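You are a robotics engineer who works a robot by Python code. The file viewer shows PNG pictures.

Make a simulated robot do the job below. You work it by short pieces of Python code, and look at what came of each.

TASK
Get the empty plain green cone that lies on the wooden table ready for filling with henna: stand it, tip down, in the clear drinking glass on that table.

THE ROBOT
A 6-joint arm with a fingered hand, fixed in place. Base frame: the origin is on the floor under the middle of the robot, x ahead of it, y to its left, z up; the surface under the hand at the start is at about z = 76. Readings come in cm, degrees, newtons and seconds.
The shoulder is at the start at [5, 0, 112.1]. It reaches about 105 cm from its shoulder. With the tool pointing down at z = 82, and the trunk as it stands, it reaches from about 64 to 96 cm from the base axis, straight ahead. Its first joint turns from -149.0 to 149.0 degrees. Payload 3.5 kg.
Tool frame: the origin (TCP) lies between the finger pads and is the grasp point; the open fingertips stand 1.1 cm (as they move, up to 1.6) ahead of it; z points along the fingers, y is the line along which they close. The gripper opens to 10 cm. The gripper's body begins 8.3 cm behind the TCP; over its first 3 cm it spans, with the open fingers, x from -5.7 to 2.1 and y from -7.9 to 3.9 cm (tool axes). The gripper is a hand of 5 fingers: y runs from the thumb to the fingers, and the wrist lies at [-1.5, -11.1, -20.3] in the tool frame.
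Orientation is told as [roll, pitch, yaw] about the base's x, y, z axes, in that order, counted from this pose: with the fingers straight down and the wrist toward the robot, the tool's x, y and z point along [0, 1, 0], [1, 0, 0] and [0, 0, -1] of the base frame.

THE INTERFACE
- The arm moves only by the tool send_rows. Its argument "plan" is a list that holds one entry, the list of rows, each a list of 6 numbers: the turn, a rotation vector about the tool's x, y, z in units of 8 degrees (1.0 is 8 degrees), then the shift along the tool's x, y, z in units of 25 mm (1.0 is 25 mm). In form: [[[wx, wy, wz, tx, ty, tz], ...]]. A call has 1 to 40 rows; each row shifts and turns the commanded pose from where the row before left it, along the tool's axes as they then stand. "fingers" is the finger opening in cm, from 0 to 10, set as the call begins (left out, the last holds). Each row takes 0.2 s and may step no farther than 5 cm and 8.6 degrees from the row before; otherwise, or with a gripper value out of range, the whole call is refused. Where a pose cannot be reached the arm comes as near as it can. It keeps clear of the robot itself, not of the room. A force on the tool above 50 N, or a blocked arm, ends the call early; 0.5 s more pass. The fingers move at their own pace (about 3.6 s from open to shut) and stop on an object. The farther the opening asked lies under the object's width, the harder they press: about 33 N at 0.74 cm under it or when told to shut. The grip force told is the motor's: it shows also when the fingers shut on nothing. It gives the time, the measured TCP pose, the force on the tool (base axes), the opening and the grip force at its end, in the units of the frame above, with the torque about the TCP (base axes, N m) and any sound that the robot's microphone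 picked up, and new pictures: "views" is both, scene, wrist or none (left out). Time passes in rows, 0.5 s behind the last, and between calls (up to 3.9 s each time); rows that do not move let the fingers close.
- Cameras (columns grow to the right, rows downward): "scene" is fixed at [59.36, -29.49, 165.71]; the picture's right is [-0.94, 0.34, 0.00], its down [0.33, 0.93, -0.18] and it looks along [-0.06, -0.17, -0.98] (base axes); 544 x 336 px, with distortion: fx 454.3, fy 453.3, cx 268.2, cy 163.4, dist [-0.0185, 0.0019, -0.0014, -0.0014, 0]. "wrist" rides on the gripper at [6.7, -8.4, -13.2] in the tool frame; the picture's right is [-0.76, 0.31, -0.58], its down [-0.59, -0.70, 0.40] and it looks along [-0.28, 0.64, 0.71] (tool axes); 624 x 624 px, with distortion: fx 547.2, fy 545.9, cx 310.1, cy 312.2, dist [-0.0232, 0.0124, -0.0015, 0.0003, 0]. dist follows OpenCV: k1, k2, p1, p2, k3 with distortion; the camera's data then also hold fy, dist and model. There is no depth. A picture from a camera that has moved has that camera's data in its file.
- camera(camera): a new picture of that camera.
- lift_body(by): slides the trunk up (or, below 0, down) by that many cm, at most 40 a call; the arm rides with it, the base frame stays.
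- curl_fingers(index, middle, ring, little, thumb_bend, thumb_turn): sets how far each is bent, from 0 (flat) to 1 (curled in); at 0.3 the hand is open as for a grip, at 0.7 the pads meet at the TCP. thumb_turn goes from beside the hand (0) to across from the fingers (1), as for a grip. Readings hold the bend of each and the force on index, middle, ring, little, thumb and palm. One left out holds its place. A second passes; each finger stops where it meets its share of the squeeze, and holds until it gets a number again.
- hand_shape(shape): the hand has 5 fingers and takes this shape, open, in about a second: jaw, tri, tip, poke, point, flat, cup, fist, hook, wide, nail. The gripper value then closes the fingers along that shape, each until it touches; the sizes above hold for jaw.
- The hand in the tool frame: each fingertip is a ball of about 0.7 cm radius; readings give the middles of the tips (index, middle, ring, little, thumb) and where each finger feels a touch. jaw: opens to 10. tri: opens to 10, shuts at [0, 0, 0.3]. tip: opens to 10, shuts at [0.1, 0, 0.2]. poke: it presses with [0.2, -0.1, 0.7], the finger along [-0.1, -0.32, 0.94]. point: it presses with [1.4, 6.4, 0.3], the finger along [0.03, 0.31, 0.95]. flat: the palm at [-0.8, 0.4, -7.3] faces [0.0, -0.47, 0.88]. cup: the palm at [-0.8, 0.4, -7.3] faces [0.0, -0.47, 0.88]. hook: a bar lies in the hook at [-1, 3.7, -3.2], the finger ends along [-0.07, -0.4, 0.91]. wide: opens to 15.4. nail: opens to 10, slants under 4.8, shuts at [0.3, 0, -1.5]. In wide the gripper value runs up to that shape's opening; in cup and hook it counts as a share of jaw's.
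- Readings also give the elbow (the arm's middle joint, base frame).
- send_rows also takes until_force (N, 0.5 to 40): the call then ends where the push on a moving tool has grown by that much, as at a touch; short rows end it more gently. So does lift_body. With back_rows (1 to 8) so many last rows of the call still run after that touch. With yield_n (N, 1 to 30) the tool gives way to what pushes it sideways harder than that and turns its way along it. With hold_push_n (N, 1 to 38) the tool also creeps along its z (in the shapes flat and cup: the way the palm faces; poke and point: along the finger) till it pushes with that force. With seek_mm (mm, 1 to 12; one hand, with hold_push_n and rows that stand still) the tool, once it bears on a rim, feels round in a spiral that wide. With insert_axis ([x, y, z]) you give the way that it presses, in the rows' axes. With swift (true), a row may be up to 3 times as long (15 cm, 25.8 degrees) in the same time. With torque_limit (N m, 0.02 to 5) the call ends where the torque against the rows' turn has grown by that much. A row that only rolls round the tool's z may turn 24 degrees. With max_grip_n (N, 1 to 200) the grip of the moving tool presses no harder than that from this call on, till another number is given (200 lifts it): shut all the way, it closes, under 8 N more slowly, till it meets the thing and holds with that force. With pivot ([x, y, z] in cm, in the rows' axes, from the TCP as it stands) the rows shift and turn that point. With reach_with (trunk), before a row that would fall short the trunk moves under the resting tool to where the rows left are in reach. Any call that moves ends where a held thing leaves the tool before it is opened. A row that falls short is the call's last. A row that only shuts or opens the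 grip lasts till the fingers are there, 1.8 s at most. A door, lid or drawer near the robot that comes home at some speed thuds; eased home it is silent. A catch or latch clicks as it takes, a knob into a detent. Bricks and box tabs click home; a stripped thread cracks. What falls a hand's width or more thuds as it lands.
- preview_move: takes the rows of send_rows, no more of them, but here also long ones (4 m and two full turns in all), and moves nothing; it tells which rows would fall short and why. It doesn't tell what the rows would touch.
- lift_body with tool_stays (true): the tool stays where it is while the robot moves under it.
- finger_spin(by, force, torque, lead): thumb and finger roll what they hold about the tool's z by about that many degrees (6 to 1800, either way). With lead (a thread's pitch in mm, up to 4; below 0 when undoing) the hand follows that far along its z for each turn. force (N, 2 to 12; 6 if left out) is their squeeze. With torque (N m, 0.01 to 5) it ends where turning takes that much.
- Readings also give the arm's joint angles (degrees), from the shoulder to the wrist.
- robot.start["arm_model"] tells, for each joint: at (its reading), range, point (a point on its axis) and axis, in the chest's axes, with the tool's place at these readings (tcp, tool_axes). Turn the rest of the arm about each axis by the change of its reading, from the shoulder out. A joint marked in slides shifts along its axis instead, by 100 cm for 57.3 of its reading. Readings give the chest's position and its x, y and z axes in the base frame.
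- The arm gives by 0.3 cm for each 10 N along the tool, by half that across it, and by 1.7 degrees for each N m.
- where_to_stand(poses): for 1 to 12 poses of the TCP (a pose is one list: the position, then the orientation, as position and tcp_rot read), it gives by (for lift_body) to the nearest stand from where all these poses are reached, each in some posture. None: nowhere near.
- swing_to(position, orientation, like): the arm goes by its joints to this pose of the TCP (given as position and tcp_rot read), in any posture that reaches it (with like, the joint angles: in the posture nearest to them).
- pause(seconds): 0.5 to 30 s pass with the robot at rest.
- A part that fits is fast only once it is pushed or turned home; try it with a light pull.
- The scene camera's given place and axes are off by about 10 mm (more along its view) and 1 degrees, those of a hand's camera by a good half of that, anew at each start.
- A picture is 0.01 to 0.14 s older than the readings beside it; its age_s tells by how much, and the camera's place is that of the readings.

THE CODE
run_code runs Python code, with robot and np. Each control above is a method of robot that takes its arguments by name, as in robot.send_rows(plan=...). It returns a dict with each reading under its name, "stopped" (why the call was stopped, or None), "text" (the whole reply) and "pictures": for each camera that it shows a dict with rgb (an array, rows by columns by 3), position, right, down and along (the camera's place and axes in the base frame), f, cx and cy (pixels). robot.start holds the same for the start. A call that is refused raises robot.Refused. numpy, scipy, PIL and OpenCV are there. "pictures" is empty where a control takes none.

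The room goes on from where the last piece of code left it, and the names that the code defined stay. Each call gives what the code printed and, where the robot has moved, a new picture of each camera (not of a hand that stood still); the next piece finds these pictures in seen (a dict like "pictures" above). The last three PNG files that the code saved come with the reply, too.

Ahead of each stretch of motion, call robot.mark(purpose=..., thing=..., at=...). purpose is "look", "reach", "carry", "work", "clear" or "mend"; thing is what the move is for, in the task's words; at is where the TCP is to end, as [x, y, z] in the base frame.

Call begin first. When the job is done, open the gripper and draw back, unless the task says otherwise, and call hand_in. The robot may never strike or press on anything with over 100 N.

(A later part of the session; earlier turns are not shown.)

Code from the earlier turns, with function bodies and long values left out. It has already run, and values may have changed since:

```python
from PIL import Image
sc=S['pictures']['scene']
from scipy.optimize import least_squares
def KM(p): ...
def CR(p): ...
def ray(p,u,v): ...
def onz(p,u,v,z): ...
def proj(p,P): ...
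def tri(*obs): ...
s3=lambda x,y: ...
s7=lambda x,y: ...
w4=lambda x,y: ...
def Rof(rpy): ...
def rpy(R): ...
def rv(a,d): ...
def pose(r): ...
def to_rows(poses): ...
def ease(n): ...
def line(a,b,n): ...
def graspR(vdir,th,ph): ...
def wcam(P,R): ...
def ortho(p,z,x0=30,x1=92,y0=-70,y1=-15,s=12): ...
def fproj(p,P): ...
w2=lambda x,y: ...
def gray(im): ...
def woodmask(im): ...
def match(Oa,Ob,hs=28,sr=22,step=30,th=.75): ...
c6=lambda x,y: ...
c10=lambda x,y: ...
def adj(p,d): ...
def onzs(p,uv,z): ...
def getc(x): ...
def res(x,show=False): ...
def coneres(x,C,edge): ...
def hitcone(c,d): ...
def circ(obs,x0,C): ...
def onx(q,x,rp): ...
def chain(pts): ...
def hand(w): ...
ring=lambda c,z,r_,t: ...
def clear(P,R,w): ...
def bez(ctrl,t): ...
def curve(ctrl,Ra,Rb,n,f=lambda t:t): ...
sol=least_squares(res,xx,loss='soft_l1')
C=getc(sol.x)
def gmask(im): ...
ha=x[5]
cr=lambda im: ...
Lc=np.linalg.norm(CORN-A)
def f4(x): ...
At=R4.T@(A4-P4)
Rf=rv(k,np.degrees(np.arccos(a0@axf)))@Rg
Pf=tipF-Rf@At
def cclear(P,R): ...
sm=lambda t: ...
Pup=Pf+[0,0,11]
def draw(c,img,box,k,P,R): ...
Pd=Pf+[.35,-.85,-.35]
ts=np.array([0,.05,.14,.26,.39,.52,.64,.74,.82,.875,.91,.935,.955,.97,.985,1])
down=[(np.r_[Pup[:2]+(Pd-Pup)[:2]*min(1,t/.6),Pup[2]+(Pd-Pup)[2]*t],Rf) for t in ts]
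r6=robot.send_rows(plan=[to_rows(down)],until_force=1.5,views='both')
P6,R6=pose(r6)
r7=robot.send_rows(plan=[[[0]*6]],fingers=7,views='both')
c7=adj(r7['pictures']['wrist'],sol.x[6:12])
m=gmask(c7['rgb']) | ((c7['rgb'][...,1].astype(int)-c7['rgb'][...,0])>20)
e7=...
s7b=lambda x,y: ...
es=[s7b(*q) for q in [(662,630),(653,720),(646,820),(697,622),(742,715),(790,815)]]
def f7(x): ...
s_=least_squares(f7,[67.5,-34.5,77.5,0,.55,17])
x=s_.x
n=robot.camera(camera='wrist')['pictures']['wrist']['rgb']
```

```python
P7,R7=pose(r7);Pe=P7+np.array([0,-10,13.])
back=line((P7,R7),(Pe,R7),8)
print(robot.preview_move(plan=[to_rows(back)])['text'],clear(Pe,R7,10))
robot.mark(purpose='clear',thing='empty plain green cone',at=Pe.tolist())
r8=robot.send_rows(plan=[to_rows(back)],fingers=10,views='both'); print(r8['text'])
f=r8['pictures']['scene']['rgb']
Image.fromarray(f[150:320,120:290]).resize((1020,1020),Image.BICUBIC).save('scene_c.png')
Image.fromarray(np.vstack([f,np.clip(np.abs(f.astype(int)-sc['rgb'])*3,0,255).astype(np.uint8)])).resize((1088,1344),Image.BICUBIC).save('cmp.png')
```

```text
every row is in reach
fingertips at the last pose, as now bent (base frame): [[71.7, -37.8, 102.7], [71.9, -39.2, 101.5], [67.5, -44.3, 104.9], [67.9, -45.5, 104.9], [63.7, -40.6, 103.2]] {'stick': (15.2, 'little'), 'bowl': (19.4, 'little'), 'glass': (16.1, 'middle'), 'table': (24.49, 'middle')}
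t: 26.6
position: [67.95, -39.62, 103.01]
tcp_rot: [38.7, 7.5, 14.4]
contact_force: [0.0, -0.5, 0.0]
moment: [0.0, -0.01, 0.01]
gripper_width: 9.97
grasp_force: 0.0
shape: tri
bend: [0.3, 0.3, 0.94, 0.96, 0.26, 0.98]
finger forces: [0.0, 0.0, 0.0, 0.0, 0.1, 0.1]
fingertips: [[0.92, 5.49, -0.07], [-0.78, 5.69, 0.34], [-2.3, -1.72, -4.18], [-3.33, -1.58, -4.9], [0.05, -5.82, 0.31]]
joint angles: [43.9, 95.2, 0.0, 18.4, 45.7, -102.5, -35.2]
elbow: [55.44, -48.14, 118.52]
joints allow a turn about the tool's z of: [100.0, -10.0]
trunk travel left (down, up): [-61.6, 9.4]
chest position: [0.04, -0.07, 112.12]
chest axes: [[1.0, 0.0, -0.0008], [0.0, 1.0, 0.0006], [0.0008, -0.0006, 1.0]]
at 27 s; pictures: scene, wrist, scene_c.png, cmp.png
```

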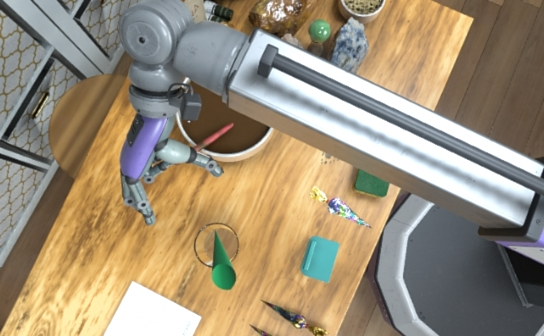

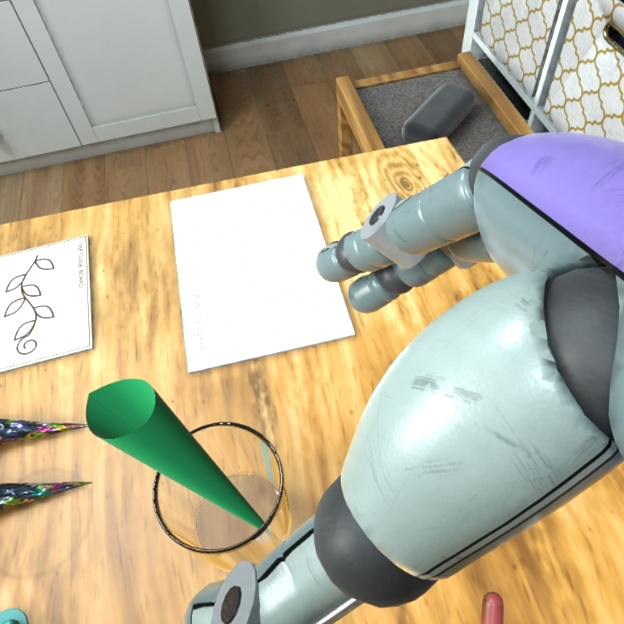

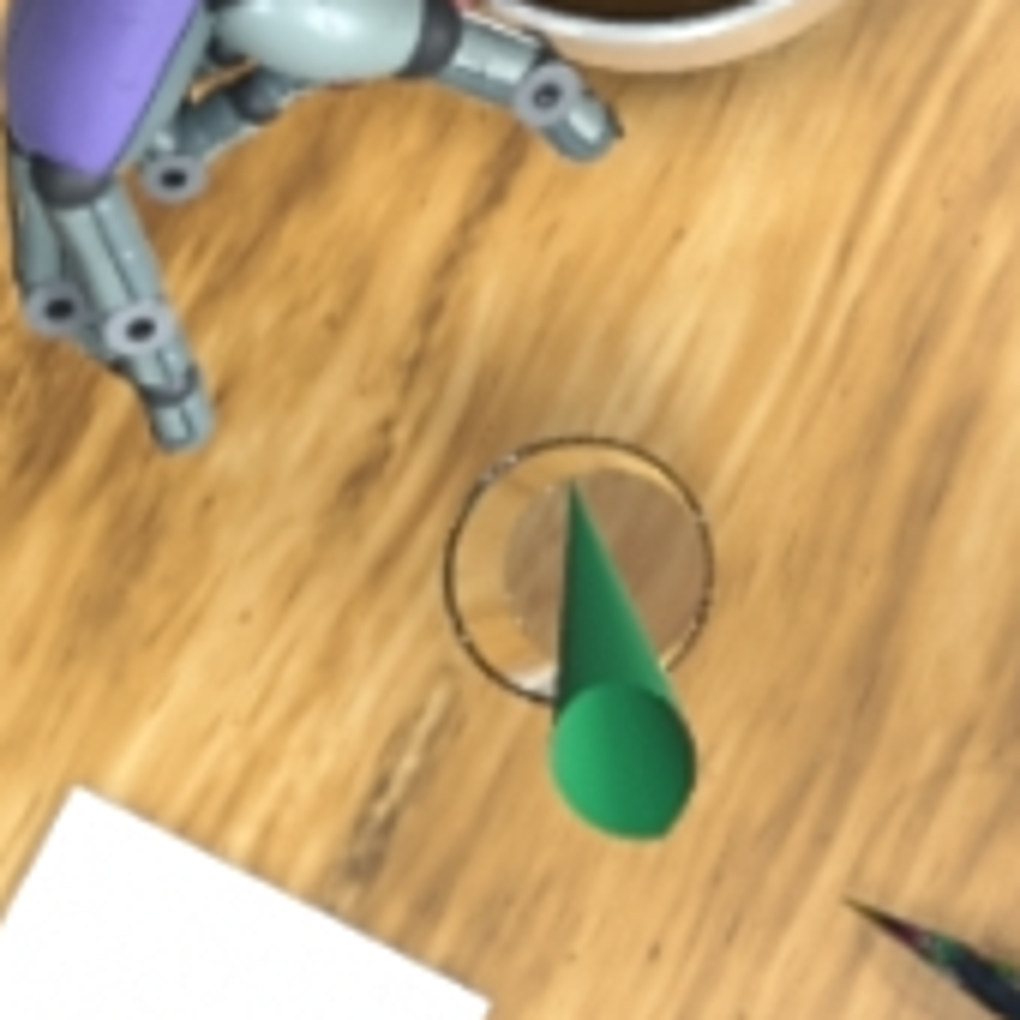

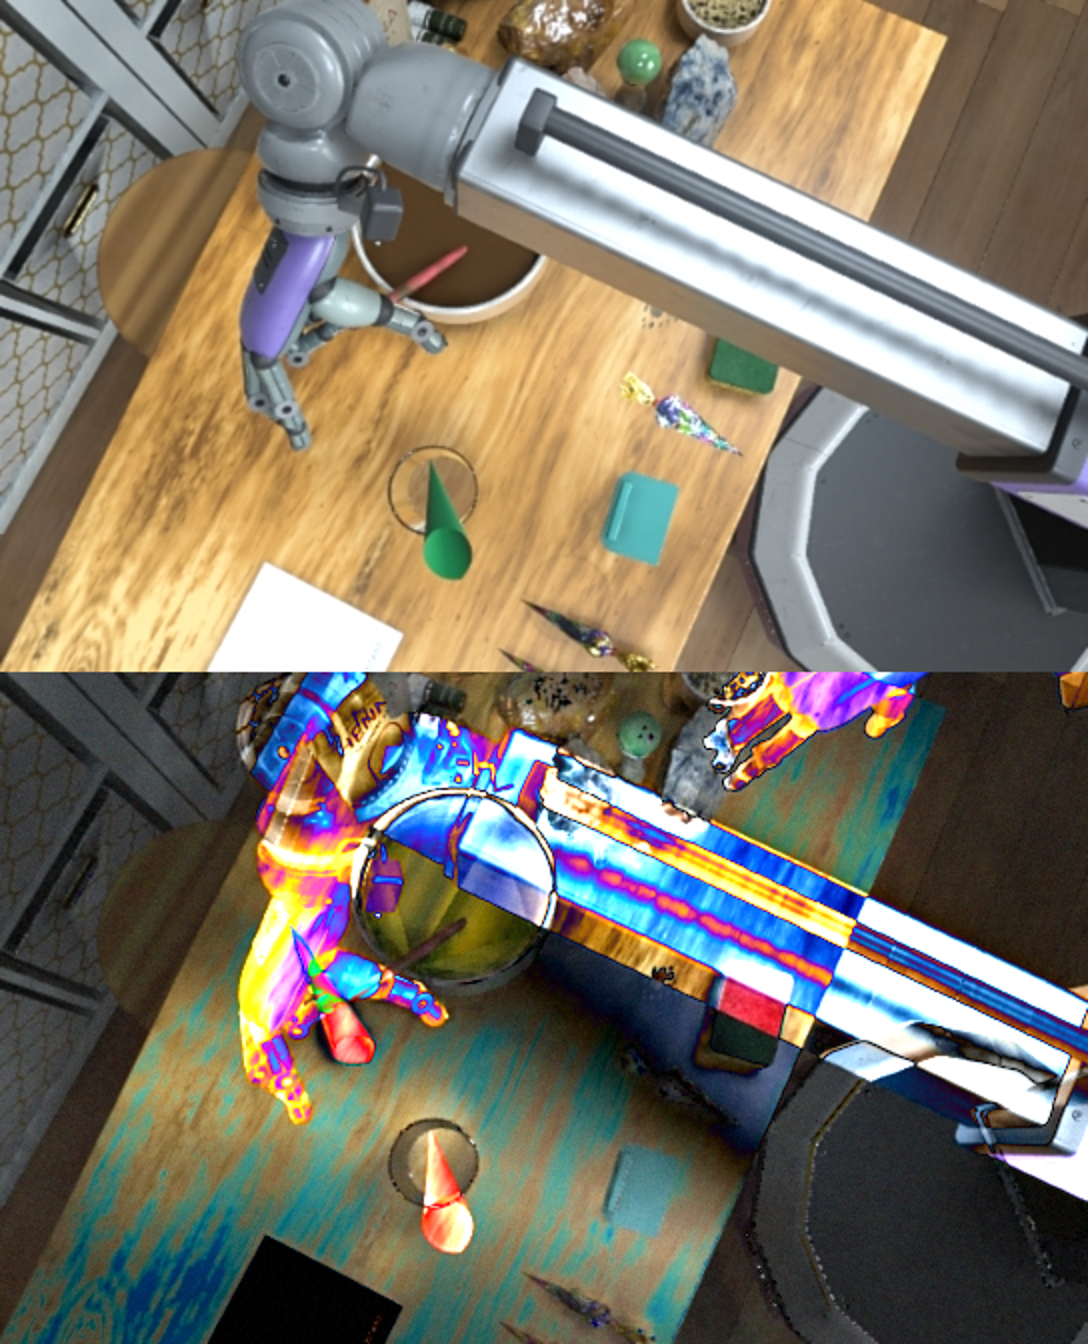

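Request:
hand_in()

```text
Handed in.
```

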